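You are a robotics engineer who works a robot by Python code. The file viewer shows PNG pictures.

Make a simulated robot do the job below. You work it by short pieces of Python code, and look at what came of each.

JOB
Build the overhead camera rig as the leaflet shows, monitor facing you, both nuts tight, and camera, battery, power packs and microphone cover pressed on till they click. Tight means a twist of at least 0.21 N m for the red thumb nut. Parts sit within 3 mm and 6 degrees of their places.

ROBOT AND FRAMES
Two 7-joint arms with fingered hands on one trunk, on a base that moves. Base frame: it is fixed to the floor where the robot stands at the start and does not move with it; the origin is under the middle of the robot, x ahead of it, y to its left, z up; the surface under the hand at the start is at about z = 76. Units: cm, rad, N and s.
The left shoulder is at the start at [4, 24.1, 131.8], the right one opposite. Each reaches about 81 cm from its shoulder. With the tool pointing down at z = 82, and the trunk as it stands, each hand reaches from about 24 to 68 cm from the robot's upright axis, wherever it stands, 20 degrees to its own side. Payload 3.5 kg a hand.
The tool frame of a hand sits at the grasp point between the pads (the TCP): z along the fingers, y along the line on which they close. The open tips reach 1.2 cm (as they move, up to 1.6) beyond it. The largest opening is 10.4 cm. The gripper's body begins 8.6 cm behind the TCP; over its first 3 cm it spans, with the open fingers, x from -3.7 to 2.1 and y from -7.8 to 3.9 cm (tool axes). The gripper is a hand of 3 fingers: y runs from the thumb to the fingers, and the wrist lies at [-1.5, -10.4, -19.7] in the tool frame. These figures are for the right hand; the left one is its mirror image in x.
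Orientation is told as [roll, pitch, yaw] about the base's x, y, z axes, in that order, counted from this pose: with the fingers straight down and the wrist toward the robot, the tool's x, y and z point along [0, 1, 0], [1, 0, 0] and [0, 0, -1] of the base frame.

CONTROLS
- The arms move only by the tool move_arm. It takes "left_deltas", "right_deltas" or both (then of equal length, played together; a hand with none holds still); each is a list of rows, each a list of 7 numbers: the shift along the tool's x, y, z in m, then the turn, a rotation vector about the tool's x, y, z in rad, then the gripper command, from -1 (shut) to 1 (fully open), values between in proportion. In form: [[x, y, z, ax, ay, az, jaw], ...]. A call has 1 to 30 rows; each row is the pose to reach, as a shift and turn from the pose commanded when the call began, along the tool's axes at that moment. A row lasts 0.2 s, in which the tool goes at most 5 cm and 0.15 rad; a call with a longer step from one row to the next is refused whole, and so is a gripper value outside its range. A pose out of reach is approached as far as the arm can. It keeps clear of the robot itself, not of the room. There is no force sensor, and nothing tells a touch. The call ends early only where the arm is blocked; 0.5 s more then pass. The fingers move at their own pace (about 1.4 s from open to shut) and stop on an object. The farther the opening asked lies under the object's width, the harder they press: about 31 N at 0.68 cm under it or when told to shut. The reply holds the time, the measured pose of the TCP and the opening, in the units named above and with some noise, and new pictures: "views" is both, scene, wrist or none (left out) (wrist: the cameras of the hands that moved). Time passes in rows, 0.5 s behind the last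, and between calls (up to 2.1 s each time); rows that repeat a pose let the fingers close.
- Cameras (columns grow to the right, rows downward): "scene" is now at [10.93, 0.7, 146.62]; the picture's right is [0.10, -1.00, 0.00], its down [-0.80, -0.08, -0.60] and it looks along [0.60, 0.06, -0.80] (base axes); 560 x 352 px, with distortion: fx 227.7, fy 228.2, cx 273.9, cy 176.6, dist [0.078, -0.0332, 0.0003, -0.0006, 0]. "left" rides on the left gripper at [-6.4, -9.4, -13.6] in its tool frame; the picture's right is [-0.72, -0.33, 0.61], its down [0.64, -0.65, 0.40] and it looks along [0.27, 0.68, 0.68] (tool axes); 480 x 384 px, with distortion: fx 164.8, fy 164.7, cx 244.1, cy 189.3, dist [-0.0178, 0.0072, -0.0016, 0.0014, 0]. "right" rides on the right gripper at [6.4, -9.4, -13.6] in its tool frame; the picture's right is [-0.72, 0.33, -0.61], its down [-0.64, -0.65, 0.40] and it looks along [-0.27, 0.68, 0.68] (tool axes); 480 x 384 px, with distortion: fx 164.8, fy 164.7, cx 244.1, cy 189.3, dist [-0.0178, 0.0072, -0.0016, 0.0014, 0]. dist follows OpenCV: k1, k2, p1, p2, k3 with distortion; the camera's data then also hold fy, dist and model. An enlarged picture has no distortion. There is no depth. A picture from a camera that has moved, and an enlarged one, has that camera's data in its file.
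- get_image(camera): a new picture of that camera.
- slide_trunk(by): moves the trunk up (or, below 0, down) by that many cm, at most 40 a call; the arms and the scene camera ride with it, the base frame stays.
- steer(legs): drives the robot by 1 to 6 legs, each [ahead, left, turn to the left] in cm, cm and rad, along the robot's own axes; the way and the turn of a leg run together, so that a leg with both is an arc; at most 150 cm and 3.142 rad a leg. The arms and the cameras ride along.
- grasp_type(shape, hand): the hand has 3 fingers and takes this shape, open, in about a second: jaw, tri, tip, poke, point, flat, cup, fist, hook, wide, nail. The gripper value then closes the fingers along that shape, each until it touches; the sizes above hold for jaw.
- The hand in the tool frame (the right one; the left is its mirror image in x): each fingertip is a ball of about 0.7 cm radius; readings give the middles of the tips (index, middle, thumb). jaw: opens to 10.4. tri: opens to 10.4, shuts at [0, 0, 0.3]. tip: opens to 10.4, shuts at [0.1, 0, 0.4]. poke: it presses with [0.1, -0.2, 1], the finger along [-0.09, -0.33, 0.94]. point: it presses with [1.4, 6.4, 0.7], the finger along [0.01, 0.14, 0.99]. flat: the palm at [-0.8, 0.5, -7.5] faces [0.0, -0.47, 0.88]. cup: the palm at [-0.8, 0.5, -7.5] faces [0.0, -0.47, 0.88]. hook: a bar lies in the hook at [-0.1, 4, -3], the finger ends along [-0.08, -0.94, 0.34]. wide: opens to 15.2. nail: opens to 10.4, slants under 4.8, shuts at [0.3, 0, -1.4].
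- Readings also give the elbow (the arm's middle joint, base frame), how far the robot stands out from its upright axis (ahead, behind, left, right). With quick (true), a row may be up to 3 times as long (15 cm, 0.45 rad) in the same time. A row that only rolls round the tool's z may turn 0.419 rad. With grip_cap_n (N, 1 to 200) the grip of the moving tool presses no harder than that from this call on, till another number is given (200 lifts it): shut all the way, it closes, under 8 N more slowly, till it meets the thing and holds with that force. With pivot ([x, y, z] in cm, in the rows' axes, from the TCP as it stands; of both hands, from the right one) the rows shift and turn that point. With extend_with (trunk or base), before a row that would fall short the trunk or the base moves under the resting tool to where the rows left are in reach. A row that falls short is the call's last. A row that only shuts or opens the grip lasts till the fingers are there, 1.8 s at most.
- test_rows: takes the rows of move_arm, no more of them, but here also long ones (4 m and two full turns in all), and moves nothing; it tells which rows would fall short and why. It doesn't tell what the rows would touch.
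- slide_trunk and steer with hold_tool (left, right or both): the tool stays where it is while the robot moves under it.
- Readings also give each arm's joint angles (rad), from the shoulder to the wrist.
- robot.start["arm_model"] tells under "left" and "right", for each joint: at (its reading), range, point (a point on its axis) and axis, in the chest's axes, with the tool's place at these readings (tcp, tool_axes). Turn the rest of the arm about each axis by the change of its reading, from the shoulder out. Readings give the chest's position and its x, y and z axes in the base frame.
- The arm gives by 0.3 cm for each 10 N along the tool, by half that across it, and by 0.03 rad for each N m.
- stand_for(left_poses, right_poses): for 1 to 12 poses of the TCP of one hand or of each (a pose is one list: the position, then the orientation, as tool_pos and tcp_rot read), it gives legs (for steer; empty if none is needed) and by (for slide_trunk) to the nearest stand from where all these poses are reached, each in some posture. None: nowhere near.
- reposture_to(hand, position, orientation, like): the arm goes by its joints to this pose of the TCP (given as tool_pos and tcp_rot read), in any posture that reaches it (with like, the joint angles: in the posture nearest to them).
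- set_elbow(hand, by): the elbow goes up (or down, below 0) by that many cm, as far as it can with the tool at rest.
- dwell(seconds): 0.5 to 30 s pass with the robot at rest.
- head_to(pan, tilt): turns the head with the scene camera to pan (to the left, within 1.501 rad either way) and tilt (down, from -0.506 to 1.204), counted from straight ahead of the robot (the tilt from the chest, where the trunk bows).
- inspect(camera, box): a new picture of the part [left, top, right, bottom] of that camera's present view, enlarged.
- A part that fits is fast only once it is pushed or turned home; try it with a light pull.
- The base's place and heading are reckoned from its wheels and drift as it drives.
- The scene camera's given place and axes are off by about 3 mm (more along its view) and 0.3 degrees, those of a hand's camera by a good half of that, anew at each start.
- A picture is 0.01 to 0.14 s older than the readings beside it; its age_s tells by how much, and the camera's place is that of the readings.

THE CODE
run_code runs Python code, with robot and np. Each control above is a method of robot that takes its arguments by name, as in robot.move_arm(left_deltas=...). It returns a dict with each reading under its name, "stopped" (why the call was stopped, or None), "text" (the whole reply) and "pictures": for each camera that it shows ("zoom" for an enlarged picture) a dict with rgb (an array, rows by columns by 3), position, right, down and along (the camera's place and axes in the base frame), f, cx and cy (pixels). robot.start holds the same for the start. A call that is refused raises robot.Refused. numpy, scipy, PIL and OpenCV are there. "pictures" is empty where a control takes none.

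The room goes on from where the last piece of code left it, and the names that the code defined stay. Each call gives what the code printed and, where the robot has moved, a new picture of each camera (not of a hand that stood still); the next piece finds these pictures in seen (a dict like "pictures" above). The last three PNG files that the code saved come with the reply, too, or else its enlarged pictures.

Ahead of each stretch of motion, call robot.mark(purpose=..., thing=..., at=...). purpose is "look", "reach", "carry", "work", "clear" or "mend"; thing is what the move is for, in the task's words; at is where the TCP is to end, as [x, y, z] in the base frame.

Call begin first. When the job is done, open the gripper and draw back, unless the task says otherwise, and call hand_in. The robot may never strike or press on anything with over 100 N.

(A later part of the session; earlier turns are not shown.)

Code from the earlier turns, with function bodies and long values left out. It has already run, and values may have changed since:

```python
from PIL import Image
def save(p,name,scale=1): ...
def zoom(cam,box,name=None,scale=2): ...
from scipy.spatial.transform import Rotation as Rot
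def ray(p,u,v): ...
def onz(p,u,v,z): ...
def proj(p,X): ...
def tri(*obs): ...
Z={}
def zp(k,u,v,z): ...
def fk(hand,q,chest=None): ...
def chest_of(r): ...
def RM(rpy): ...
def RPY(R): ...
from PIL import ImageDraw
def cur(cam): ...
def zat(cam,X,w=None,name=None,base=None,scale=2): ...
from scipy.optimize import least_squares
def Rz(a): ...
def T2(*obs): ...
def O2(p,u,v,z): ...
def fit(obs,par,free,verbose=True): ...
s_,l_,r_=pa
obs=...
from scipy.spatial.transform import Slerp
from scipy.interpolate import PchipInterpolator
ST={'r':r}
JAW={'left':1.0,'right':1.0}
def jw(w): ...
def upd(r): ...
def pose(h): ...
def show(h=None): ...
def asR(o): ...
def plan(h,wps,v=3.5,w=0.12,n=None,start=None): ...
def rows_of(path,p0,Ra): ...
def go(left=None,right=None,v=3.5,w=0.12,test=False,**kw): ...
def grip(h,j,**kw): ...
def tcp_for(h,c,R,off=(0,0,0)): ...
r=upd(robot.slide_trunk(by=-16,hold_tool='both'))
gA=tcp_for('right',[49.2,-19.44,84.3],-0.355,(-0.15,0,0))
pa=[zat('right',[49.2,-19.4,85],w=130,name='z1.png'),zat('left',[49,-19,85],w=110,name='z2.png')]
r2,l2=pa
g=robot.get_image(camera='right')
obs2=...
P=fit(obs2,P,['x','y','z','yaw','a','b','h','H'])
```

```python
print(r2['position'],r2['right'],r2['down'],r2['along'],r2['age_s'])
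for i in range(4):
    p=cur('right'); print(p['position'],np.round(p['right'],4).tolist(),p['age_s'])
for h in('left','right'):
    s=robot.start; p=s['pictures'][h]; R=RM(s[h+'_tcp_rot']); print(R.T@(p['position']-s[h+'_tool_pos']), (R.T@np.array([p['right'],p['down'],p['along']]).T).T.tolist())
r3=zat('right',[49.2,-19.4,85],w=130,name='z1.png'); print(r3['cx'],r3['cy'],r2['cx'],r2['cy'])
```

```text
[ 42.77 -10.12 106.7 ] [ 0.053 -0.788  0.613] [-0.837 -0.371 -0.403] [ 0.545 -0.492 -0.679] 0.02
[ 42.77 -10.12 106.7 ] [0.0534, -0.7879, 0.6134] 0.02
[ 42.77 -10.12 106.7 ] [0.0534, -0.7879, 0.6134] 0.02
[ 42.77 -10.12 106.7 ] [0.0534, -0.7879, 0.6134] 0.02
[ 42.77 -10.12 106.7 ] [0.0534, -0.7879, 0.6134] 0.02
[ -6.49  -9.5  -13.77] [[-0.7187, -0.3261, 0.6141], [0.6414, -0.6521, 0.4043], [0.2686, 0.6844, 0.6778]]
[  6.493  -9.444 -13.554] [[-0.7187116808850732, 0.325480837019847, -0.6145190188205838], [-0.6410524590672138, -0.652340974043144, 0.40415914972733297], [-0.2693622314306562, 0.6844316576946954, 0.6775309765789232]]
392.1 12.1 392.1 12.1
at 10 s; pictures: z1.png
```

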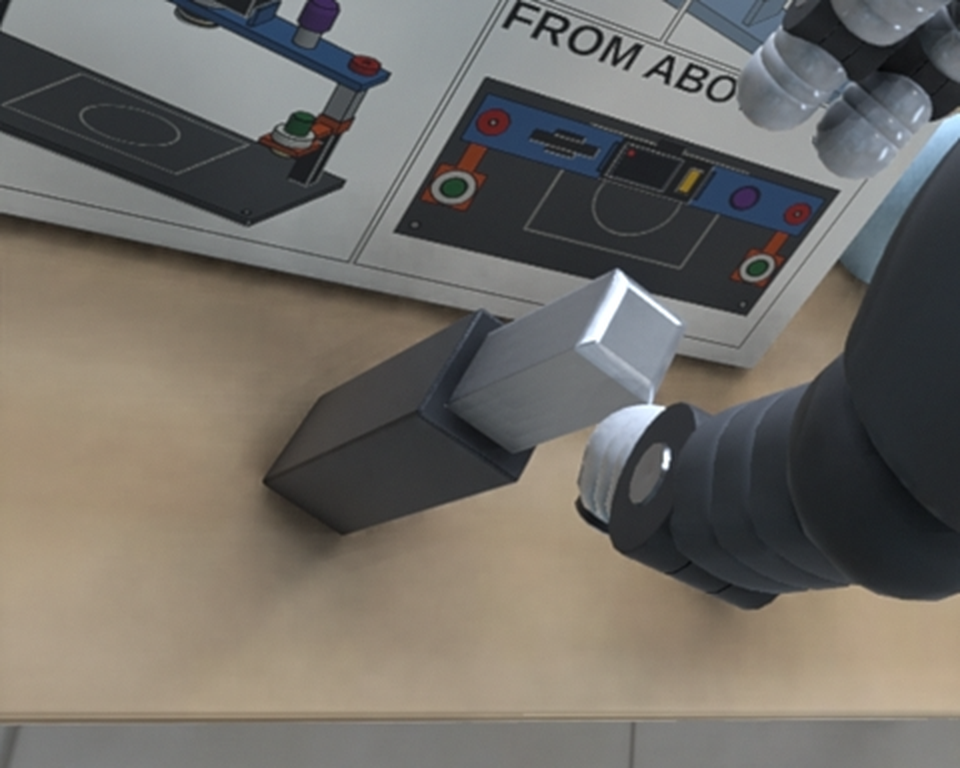

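```python
o=[o for o in obs2 if o[0] is r2]
Pa=fit(o,P,['x','y','z','yaw'])
Pb=fit(o,dict(P,z=76.3),['x','y','yaw'])
c=np.array([Pb['x'],Pb['y'],84.3])
gA=tcp_for('right',c,Pb['yaw'],(-0.15,0,0))
go(right=[(gA,Pb['yaw'],jw(5.5))],v=2.5)
grip('right',-1)
ph=[zat('right',[49.2,-19.4,83],w=150,name='z1.png'),zat('left',[49,-19,83],w=110,name='z2.png'),zat('scene',[49,-19,83],name='z3.png')]
```

```text
{'x': 49.035, 'y': -19.669, 'z': 76.183, 'yaw': -0.369, 'a': 1.155, 'b': 0.775, 'h': 8.867, 'H': 13.689} 
 res cm [[-0.0, -0.01], [0.02, 0.0], [-0.03, 0.05], [0.02, -0.01], [-0.0, -0.03], [0.04, -0.01], [-0.04, -0.02], [-0.05, -0.04], [-0.01, 0.04], [0.03, 0.03], [0.03, -0.01]]
{'x': 49.004, 'y': -19.621, 'z': 76.3, 'yaw': -0.369, 'a': 1.155, 'b': 0.775, 'h': 8.867, 'H': 13.689} 
 res cm [[-0.02, 0.0], [0.01, 0.02], [-0.05, 0.05], [0.02, -0.01], [0.01, -0.03], [0.04, -0.02], [-0.04, -0.01], [-0.05, -0.04], [0.0, 0.04], [0.05, 0.02], [0.05, -0.02]]
right at [49.11, -19.48, 84.3] [-0.002, -0.005, -0.365] w 5.52 err [0.05 0.   0.  ]
right grip 1.46 [49.11, -19.48, 84.29] [-0.002, -0.004, -0.365] [[0.57, 1.39, 0.41], [-1.1, 1.36, 0.44], [0.15, -1.79, 0.32]]
at 14 s; pictures: scene, right, z1.png, z2.png, z3.png
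```

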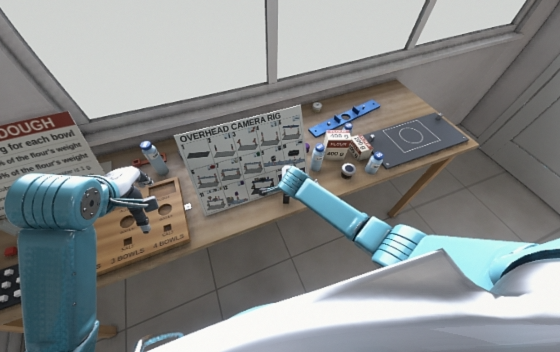

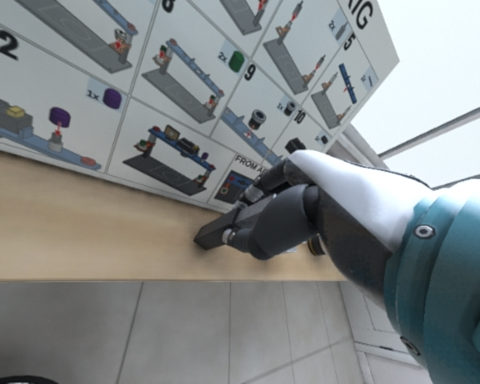

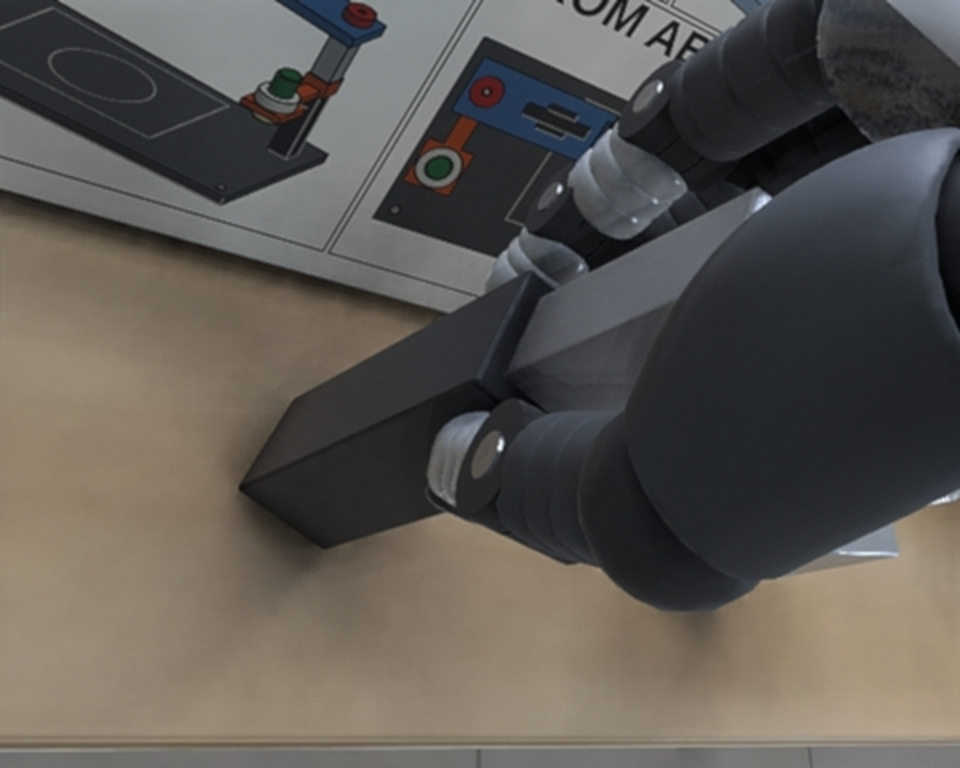

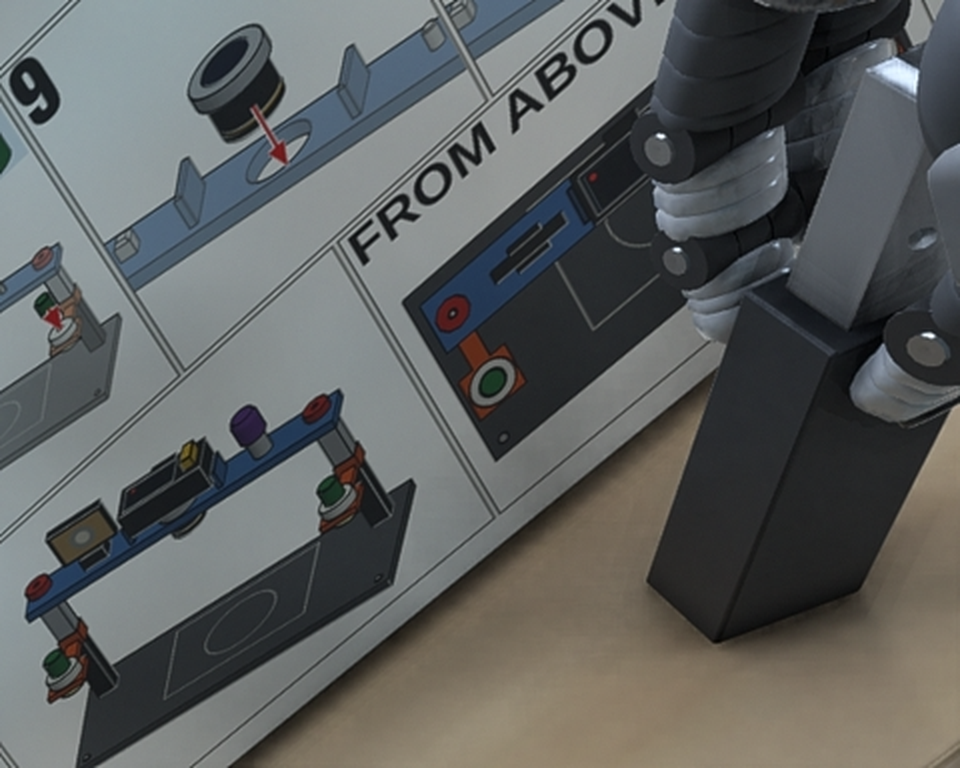

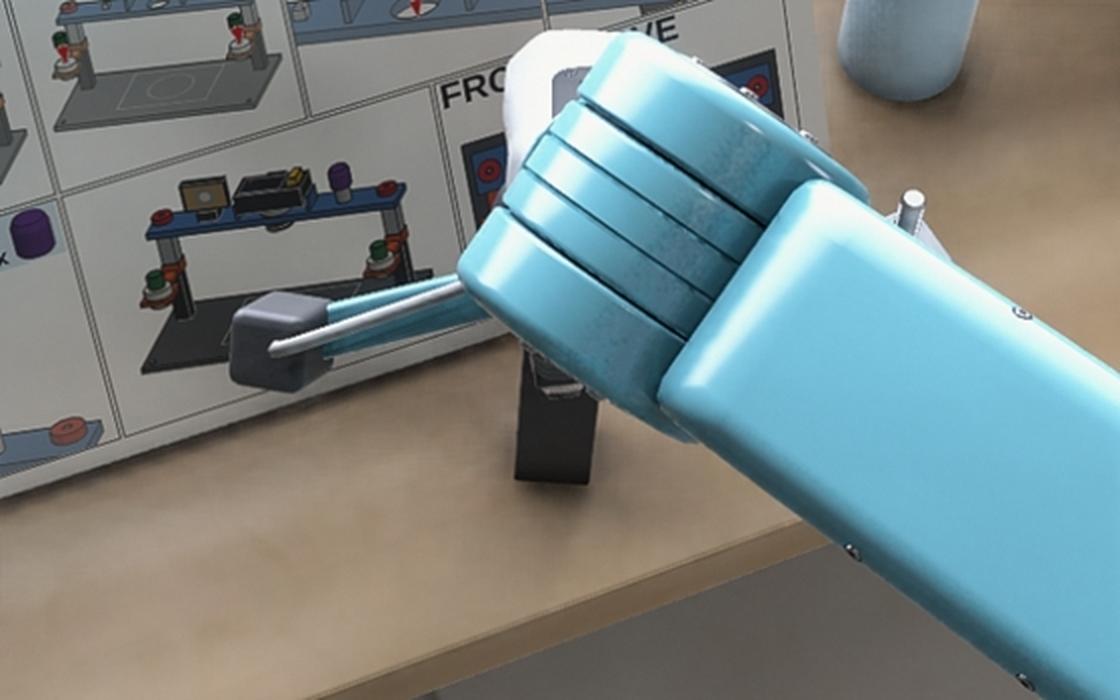

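```python
def base(): return np.array(ST['r']['robot x, y, heading'],float)
def leg_to(b,t):
    th=t[2]-b[2]; d=Rz(-b[2])[:2,:2]@(np.array(t[:2])-b[:2])
    if abs(th)>1e-4:
        V=np.array([[np.sin(th),-(1-np.cos(th))],[1-np.cos(th),np.sin(th)]])/th; d=np.linalg.solve(V,d)
    return [float(d[0]),float(d[1]),float(th)]
def drive(*ts,**kw):
    b=base(); legs=[]
    for t in ts: legs.append(leg_to(b,np.array(t,float))); b=np.array(t,float)
    r=upd(robot.steer(legs=legs,**kw)); show(); return r
def rel(x,y,z):
    b=base(); return np.array([b[0],b[1],0])+Rz(b[2])@np.array([x,y,z],float)
robot.mark(purpose='carry',thing='first lower post',at=[40,-20,104])
go(right=[([48.6,-19.5,91],-0.33),([40,-20,104],0.0)])
robot.mark(purpose='reach',thing='second lower post',at=[66,59,84.3])
r=drive((14,38,0.08))
r=upd(robot.head_to(pan=0.0,tilt=0.9))
S2=r['pictures']['scene']; save(S2,'z1.png',2.5)
```

```text
right at [39.67, -20.06, 104.11] [0.002, 0.001, -0.005] w 1.46 err [-0.33 -0.06  0.11]
left [53.49, 57.69, 106.81] [0.0, -0.001, 0.079] w 10.39 q [0.211, 0.143, -0.293, 2.231, -0.007, -1.745, 0.325] el [22.37, 65.99, 108.83]
right [54.73, 20.49, 104.24] [0.004, 0.003, 0.076] w 1.47 q [0.208, 0.531, -0.456, 2.265, 0.209, -1.6, 0.67] el [26.85, -0.15, 112.01]
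t 18.4 base [13.3, 37.19, 0.077] chest [14.54, 37.33, 137.75] out [49.1, 24.0, 33.3, 45.5]
at 20 s; pictures: scene, right, left, z1.png
```

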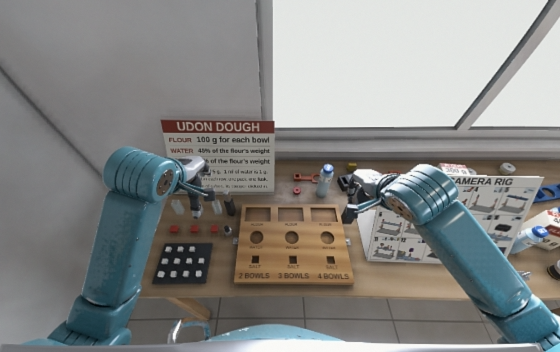

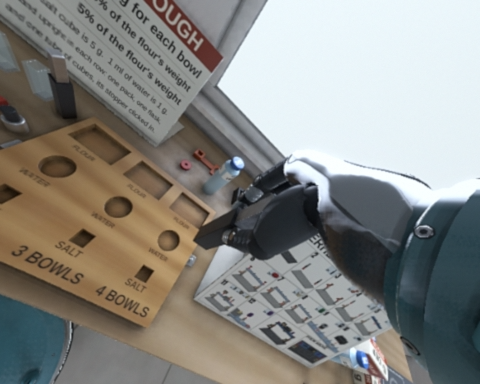

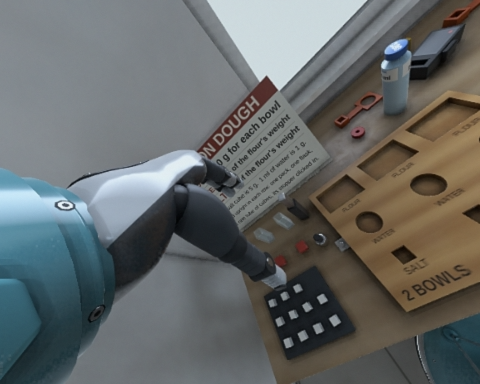

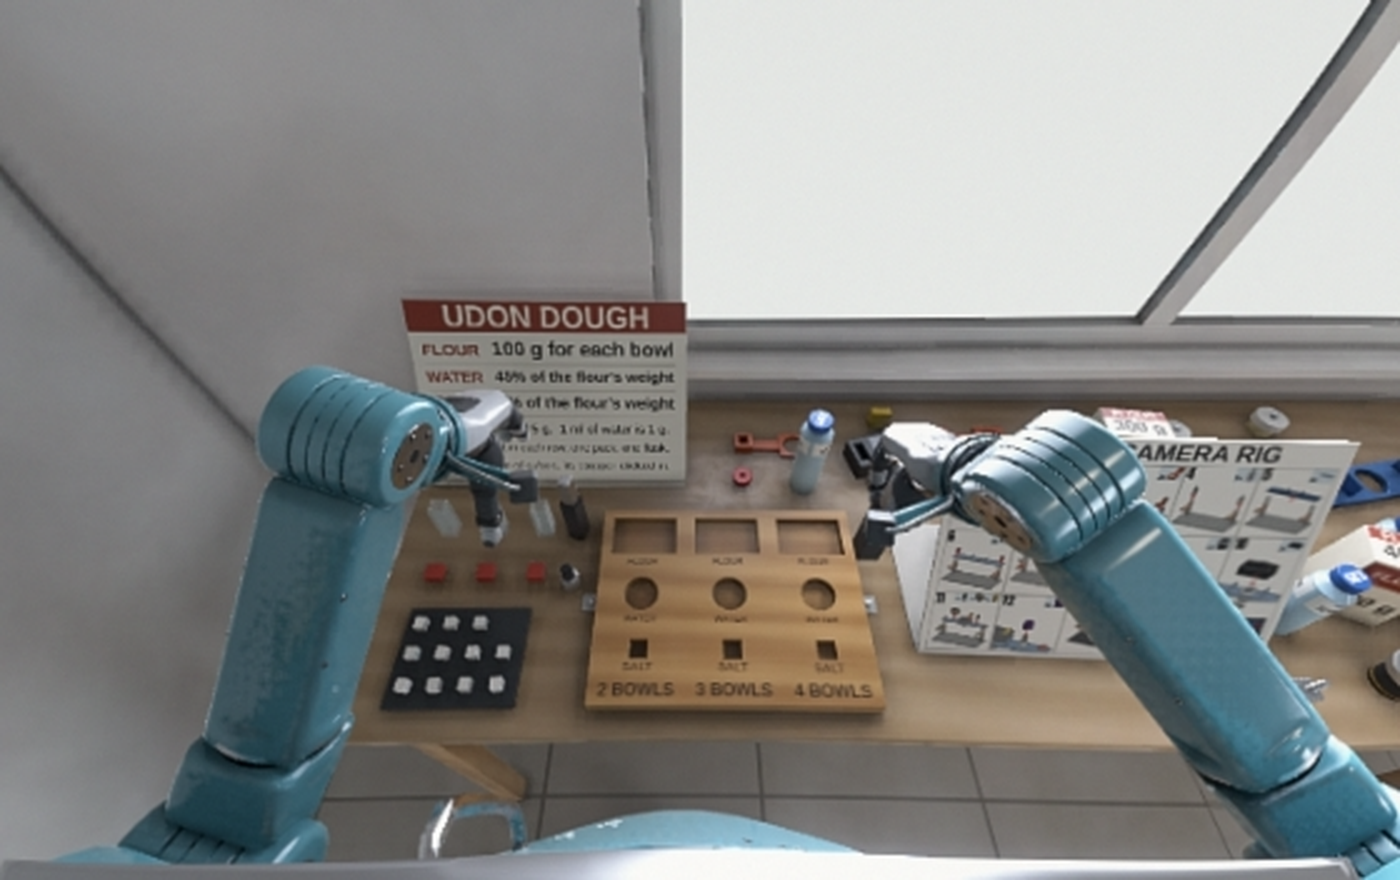

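```python
pb=[zat('scene',[66,59,82],name='z1.png'),zat('left',[66,59,82],name='z2.png'),zat('right',[66,59,82],w=100,name='z3.png')]
```

```text
at 20 s; pictures: z1.png, z2.png, z3.png
```

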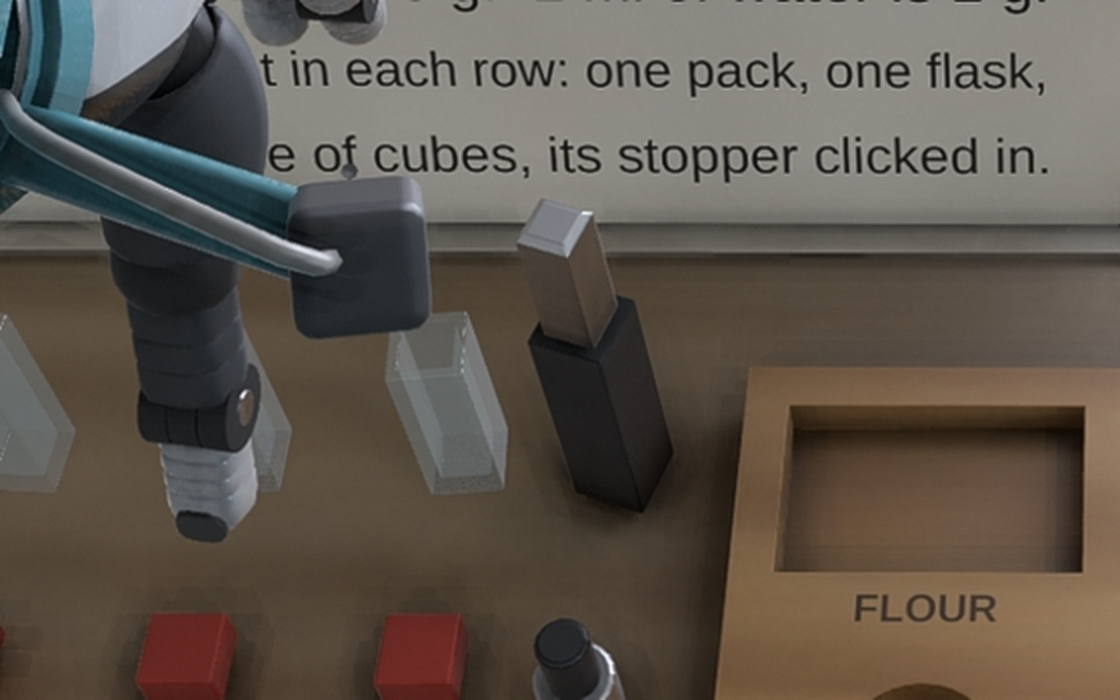

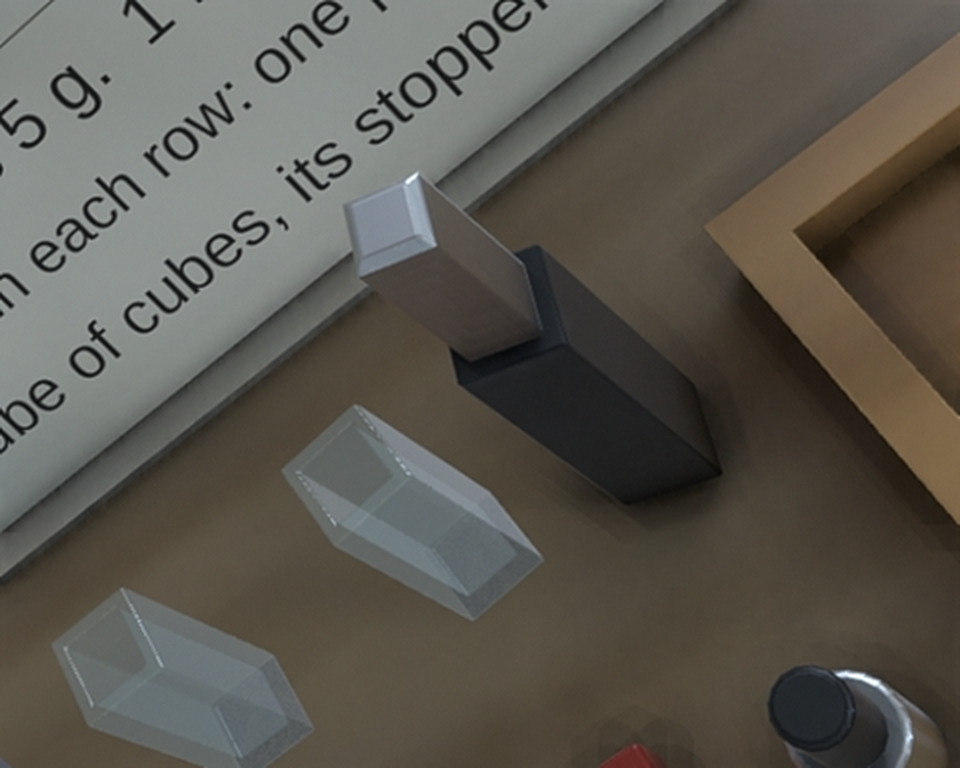

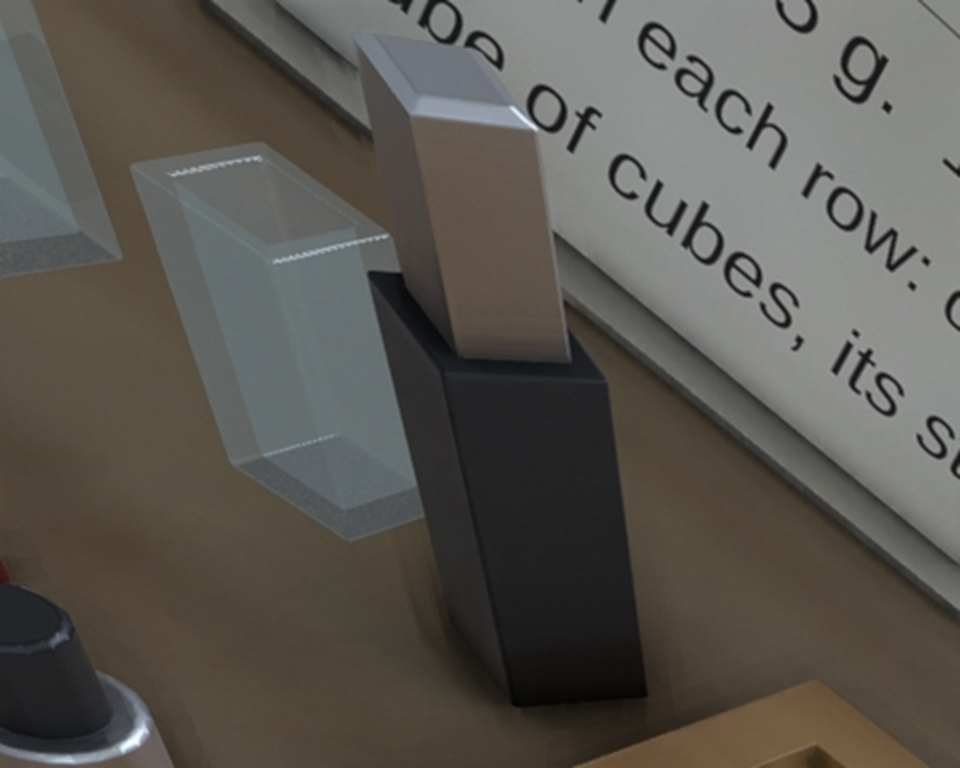

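```python
Z['g']=zoom('left',[380,0,480,80],'z1.png')
Z['h']=zoom('scene',[283,150,383,212],'z2.png')
Z['i']=zoom('right',[160,130,260,210],'z3.png')
```

```text
at 20 s; pictures: z1.png, z2.png, z3.png
```

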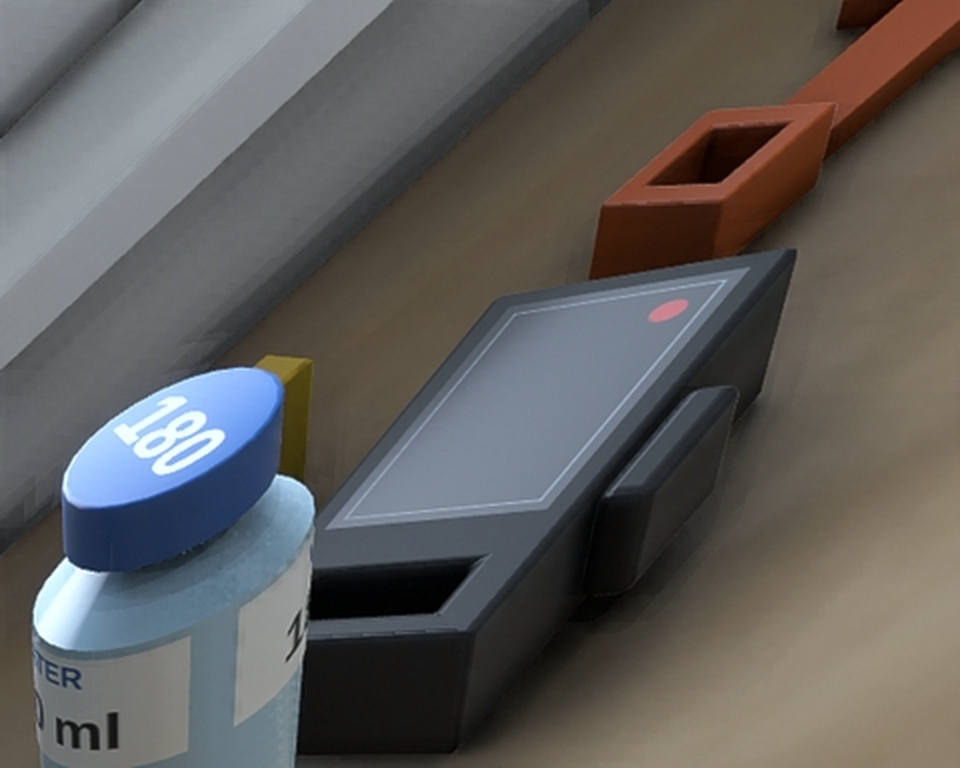

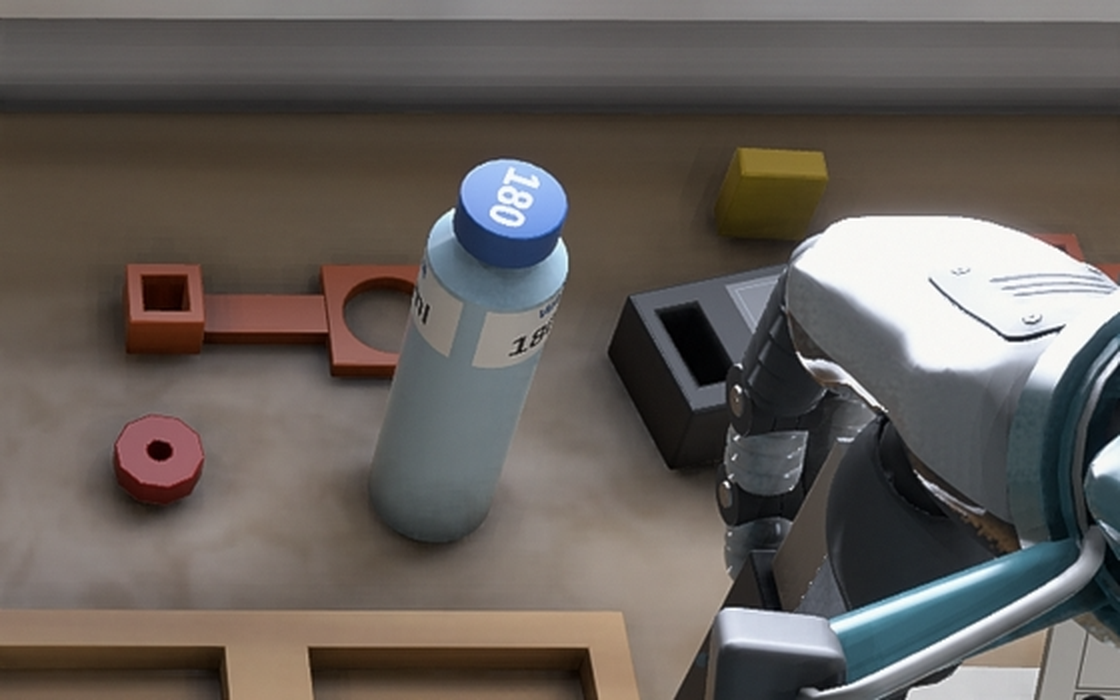

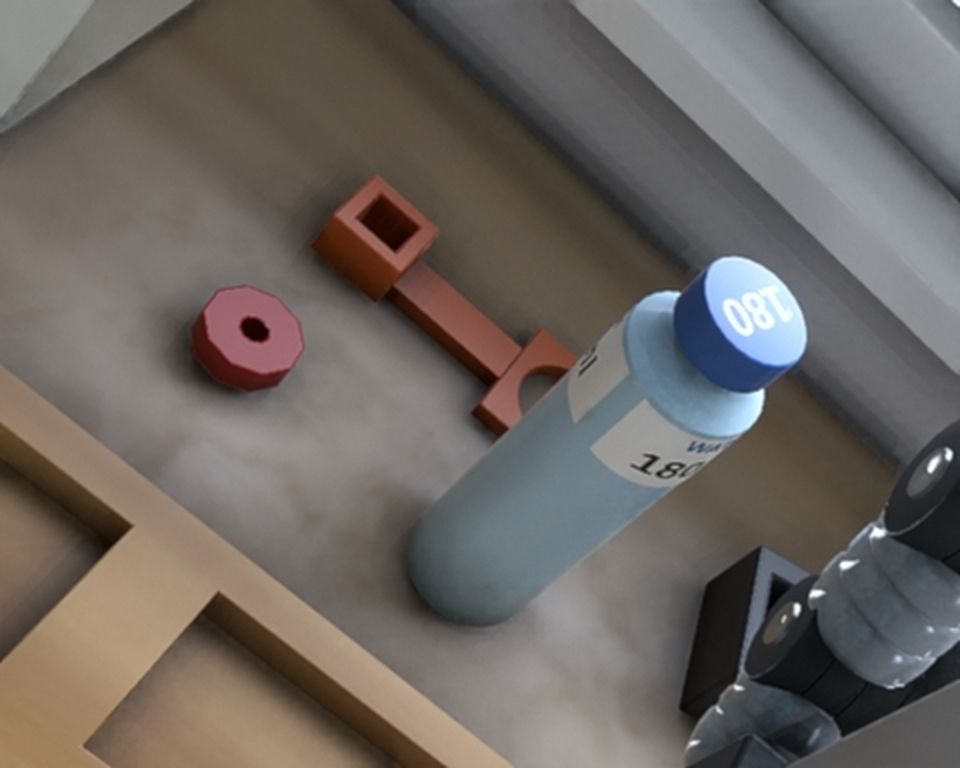

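```python
s_,l_,r_=pb
obsB=[(s_,'-a,a,0',575,493),(s_,'-a,-a,0',641,513),(s_,'a,-a,0',674,453),(s_,'-a,a,h',528,342),(s_,'-a,-a,h',598,360),(s_,'a,-a,h',634,300),(s_,'-b,b,h',543,335),(s_,'-b,-b,h',594,349),(s_,'-b,b,H',517,243),(s_,'-b,-b,H',568,259),(s_,'b,-b,H',595,213),
(l_,'-a,a,0',625,505),(l_,'-a,-a,0',721,473),(l_,'a,-a,0',695,385),(l_,'-a,a,h',459,383),(l_,'-a,-a,h',567,343),(l_,'a,-a,h',539,245),(l_,'-b,b,h',469,360),(l_,'-b,-b,h',542,331),(l_,'-b,b,H',361,278),(l_,'-b,-b,H',438,245),(l_,'b,-b,H',421,173),(l_,'b,b,H',343,207),
(r_,'-a,-a,0',513,706),(r_,'a,-a,0',647,697),(r_,'-a,a,0',451,618),(r_,'-a,-a,h',445,375),(r_,'a,-a,h',608,380),(r_,'-a,a,h',368,271),(r_,'-b,-b,h',458,358),(r_,'b,-b,h',571,363),(r_,'-b,-b,H',410,115),(r_,'b,-b,H',537,130)]
PB=fit(obsB,dict(P,x=66,y=59),['x','y','z','yaw','a','b','h','H'])
for c in pb: fit([o for o in obsB if o[0] is c],dict(PB,z=76.3),['x','y','yaw'])
print('tube top',T2((l_,357,404),(r_,389,236)),T2((l_,282,470),(r_,261,142)))
print('mic top',T2((s_,563,642),(l_,812,705)))
print('sign bottom',T2((s_,1045,172),(s_,1045,172)) if 0 else O2(s_,600,225,77))
gB=tcp_for('left',[PB['x'],PB['y'],84.3],PB['yaw'],(-0.15,0,0))
go(left=[(gB+[0,0,9],PB['yaw'],jw(5.5)),(gB,PB['yaw'])],test=True)
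```

```text
{'x': 65.386, 'y': 57.38, 'z': 75.969, 'yaw': -0.259, 'a': 1.159, 'b': 0.799, 'h': 8.945, 'H': 13.725} 
 res cm [[0.29, -0.08], [0.28, -0.03], [0.23, -0.04], [0.25, -0.04], [0.29, 0.09], [0.25, -0.0], [0.29, -0.02], [0.24, 0.02], [0.22, -0.01], [0.23, -0.01], [0.19, 0.03], [-0.16, 0.11], [-0.13, 0.15], [-0.19, 0.07], [-0.17, 0.11], [-0.18, 0.14], [-0.18, 0.08], [-0.13, 0.14], [-0.11, 0.18], [-0.18, 0.1], [-0.16, 0.14], [-0.18, 0.11], [-0.13, 0.07], [-0.03, -0.0], [-0.05, -0.0], [-0.03, 0.06], [-0.07, -0.05], [-0.06, -0.01], [-0.03, -0.05], [-0.03, -0.01], [-0.03, 0.01], [-0.04, 0.01], [-0.01, 0.04]]
{'x': 65.156, 'y': 57.539, 'z': 76.3, 'yaw': -0.254, 'a': 1.159, 'b': 0.799, 'h': 8.945, 'H': 13.725} 
 res cm [[0.03, -0.04], [0.04, 0.0], [-0.01, -0.03], [-0.01, -0.03], [0.04, 0.1], [0.0, -0.01], [0.04, -0.01], [-0.01, 0.03], [-0.04, -0.01], [-0.02, -0.02], [-0.06, 0.01]]
{'x': 65.21, 'y': 57.127, 'z': 76.3, 'yaw': -0.255, 'a': 1.159, 'b': 0.799, 'h': 8.945, 'H': 13.725} 
 res cm [[0.03, 0.04], [0.07, 0.06], [-0.0, -0.03], [-0.02, 0.01], [-0.01, 0.02], [-0.03, -0.06], [0.02, 0.03], [0.05, 0.06], [-0.05, -0.02], [-0.02, 0.0], [-0.04, -0.04], [-0.02, -0.07]]
{'x': 65.221, 'y': 57.081, 'z': 76.3, 'yaw': -0.255, 'a': 1.159, 'b': 0.799, 'h': 8.945, 'H': 13.725} 
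 res cm [[0.02, 0.05], [0.02, 0.05], [-0.0, 0.1], [-0.03, -0.06], [-0.0, -0.02], [-0.02, -0.07], [0.01, -0.02], [0.02, -0.01], [-0.01, -0.04], [0.04, -0.01]]
tube top (array([66.481, 61.181, 83.17 ]), [0.0, 0.0]) (array([66.155, 63.395, 83.166]), [0.0, 0.0])
mic top (array([56.697, 56.659, 81.885]), [0.2, 0.2])
sign bottom [74.037 60.028 77.   ]
10 rows: every row is in reach
left fingertips at the last pose, as now bent (base frame): [[70.7, 55.0, 84.0], [71.3, 56.6, 83.9], [59.6, 58.5, 84.1]]
at 20 s; pictures: scene
```

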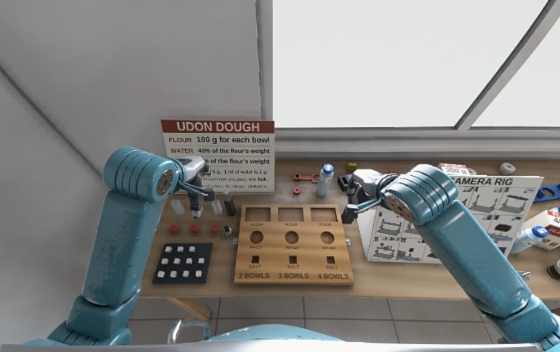

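```python
gB=tcp_for('left',[65.21,57.12,84.3],-0.255,(-0.15,0,0))
robot.mark(purpose='reach',thing='second lower post',at=gB.tolist())
go(left=[(gB+[-1,0,12],-0.255,jw(5.5)),(gB+[0,0,6],-0.255),(gB,-0.255)],v=3)
l3=zat('left',[65.2,57.1,83],w=150,name='z1.png')
def overlay(p,pts_list,name,scale=2,color=(255,0,0),im=None):
    if im is None:
        im=Image.fromarray(p['rgb']); im=im.resize((int(im.width*scale),int(im.height*scale)),Image.LANCZOS)
    d=ImageDraw.Draw(im)
    for pts in pts_list:
        q=np.atleast_2d(proj(p,pts))*scale
        if len(q)==1: u,v=q[0]; d.line([u-5,v,u+5,v],fill=color); d.line([u,v-5,u,v+5],fill=color)
        else: d.line([tuple(x) for x in q],fill=color,width=1)
    if name: im.save(name)
    return im
def boxw(c,R,a,b,z0,z1,off=(0,0)):
    R=Rz(R) if np.ndim(R)==0 else R
    cs=[(a,b),(a,-b),(-a,-b),(-a,b),(a,b)]; f=lambda x,y,z:np.array(c)+R@np.array([x+off[0],y+off[1],z])
    return [[f(x,y,z0) for x,y in cs],[f(x,y,z1) for x,y in cs]]+[[f(x,y,z0),f(x,y,z1)] for x,y in cs[:4]]
def circ(c,r,z=0,R=np.eye(3),n=40):
    return [[np.array(c)+R@np.array([r*np.cos(t),r*np.sin(t),z]) for t in np.linspace(0,2*np.pi,n+1)]]
def postw(c,R): return boxw(c,R,1.16,1.16,0,8.95)+boxw(c,R,.8,.8,8.95,13.72)
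overlay(l3,postw([65.21,57.12,76.3],-0.255),'z1.png');
```

```text
left at [65.11, 56.85, 84.39] [-0.001, 0.001, -0.254] w 5.47 err [-0.06 -0.12  0.09]
at 22 s; pictures: scene, left, z1.png
```

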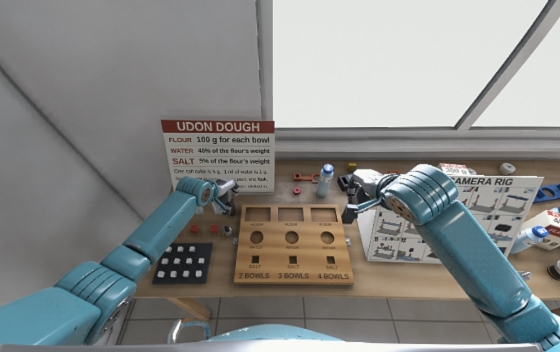

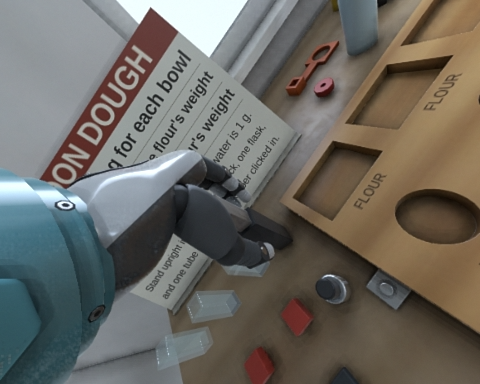

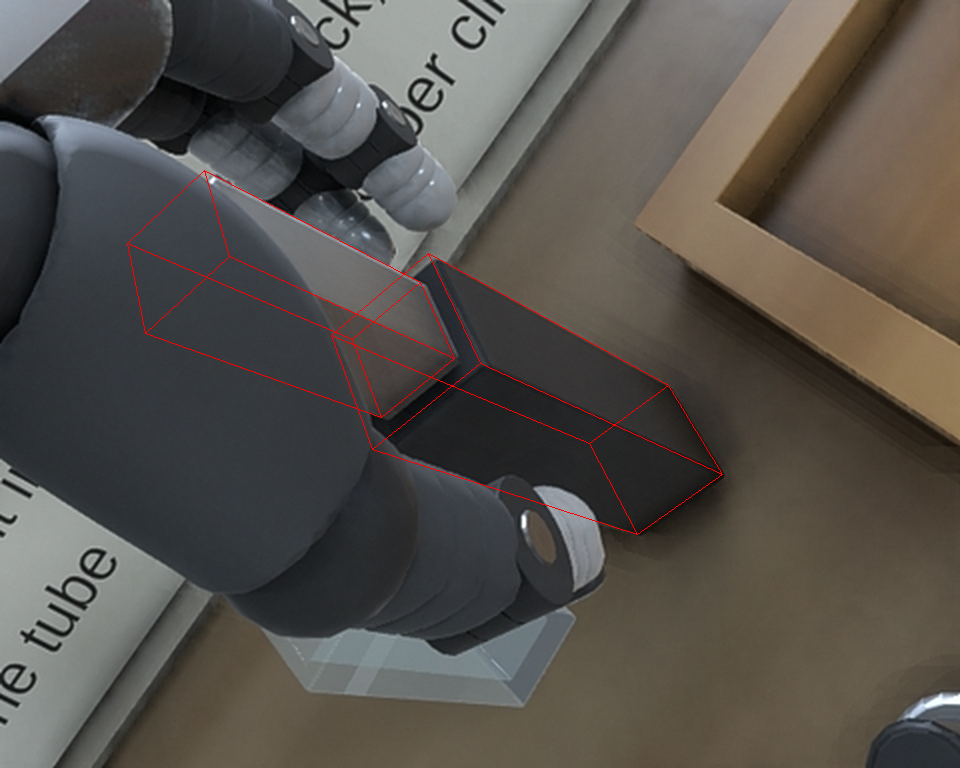

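```python
grip('left',-1)
robot.mark(purpose='carry',thing='second lower post',at=[67,-65,92])
p0,_=pose('left')
go(left=[(p0+[-0.3,0,8],-0.23),(rel(40,19,104),0.077)])
Z['j']=zoom('left',[380,0,480,80],'z3.png')
hb=[zat('left',rel(40,19,101),w=130,name='z1.png'),zat('right',rel(40,-20,101),w=130,name='z2.png')]
show()
```

```text
left grip 1.53 [65.08, 56.86, 84.42] [-0.001, 0.001, -0.254] [[-1.32, 0.46, 0.06], [1.08, 1.99, 0.48], [-0.09, -1.01, 0.1]]
left at [52.07, 59.5, 103.99] [-0.001, 0.001, 0.077] w 0.93 err [ 0.09  0.08 -0.01]
left [52.07, 59.5, 103.99] [-0.001, 0.001, 0.077] w 0.93 q [0.145, 0.328, -0.342, 2.243, 0.093, -1.634, 0.466] el [20.08, 71.05, 109.5]
right [54.81, 20.78, 104.24] [0.004, 0.003, 0.076] w 1.43 q [0.208, 0.532, -0.456, 2.265, 0.209, -1.6, 0.67] el [26.92, 0.41, 112.2]
t 27.4 base [13.58, 37.36, 0.078] chest [14.59, 37.58, 137.89] out [45.8, 24.0, 39.4, 45.4]
at 27 s; pictures: scene, left, z3.png, z1.png, z2.png
```

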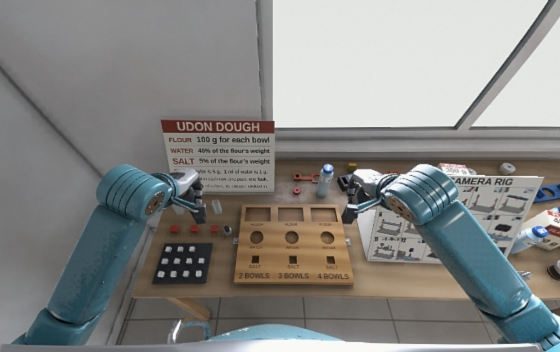

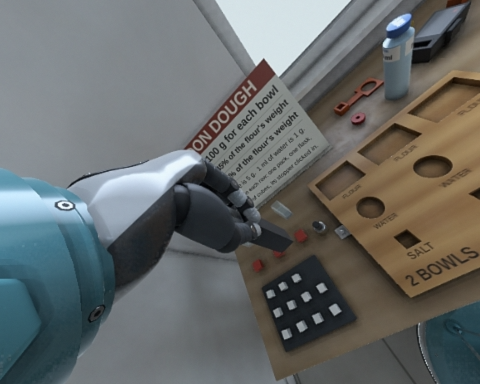

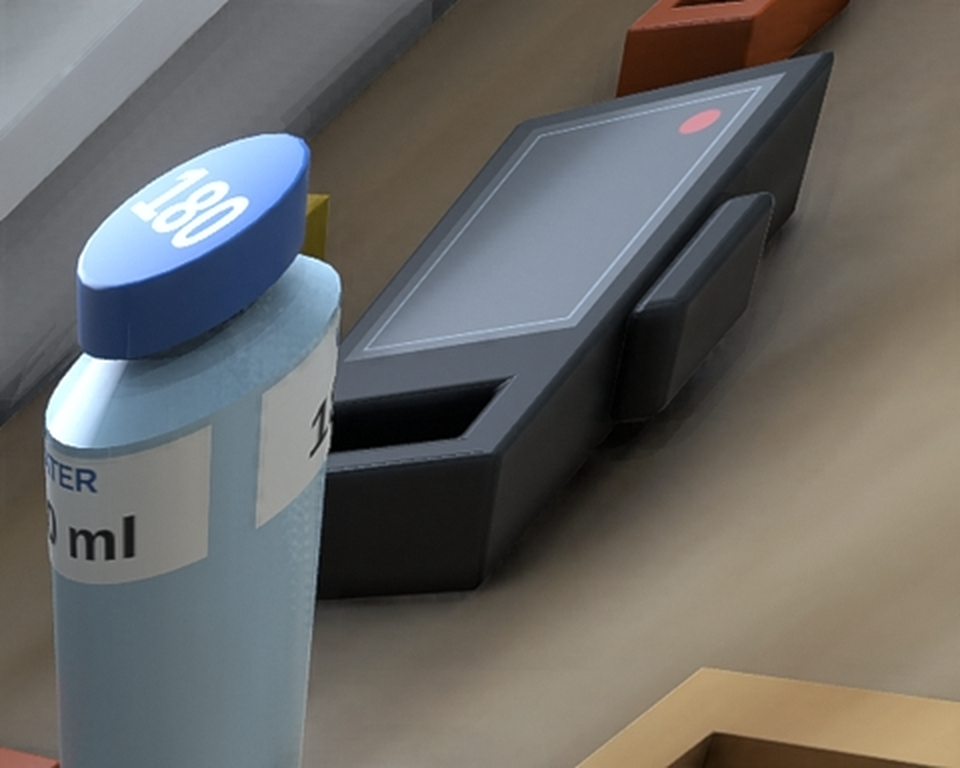

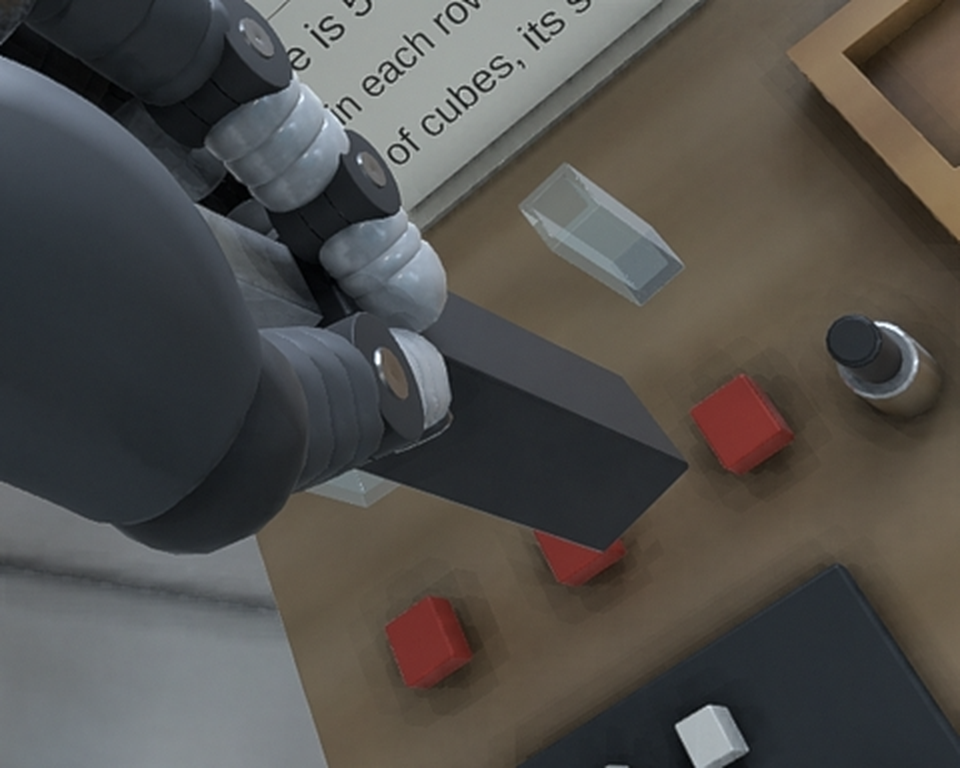

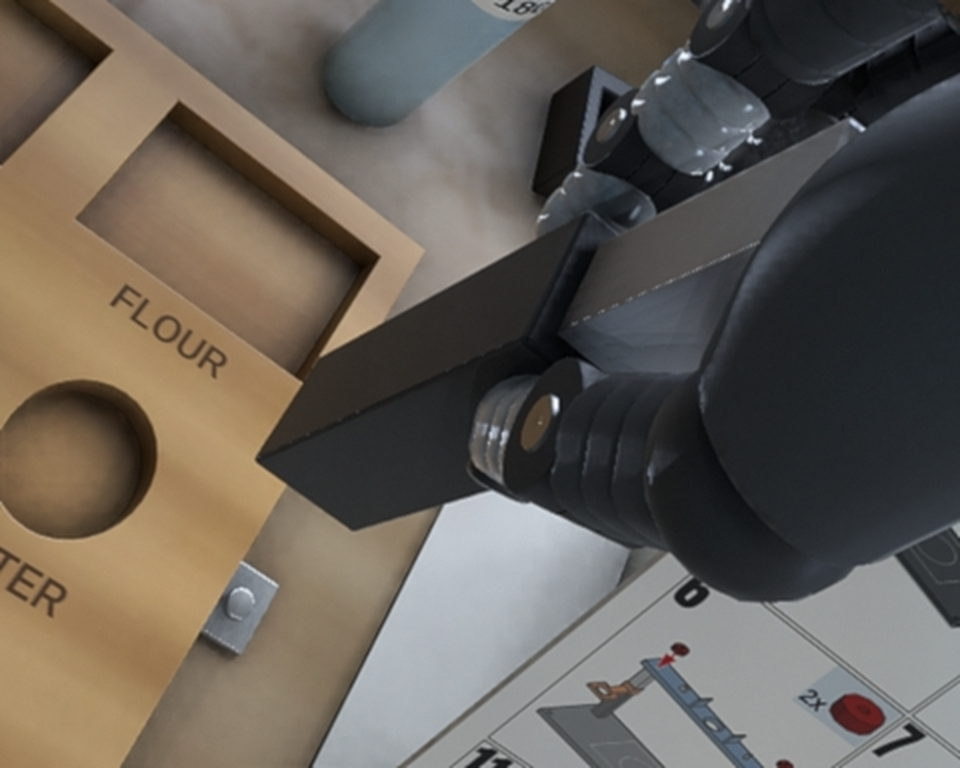

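```python
print(ST['r']['left_fingertips'],ST['r']['right_fingertips'])
pl,Rl=pose('left'); pr,Rrr=pose('right')
hb+= [zat('scene',pl+[0,0,-2],name='z1.png'),zat('right',pl+[0,0,-2],w=110,name='z2.png'),zat('left',pr+[0,0,-2],w=110,name='z3.png')]
print(proj(cur('right'),pl),proj(cur('left'),pr))
```

```text
[[-0.66, 0.07, 0.0], [1.1, 2.15, 0.68], [0.16, -0.97, 0.22]] [[0.61, 1.48, 0.44], [-1.14, 1.4, 0.49], [0.05, -1.78, 0.32]]
[-3007.408 -2238.911] [ 4797.547 -3209.345]
at 27 s; pictures: z1.png, z2.png, z3.png
```

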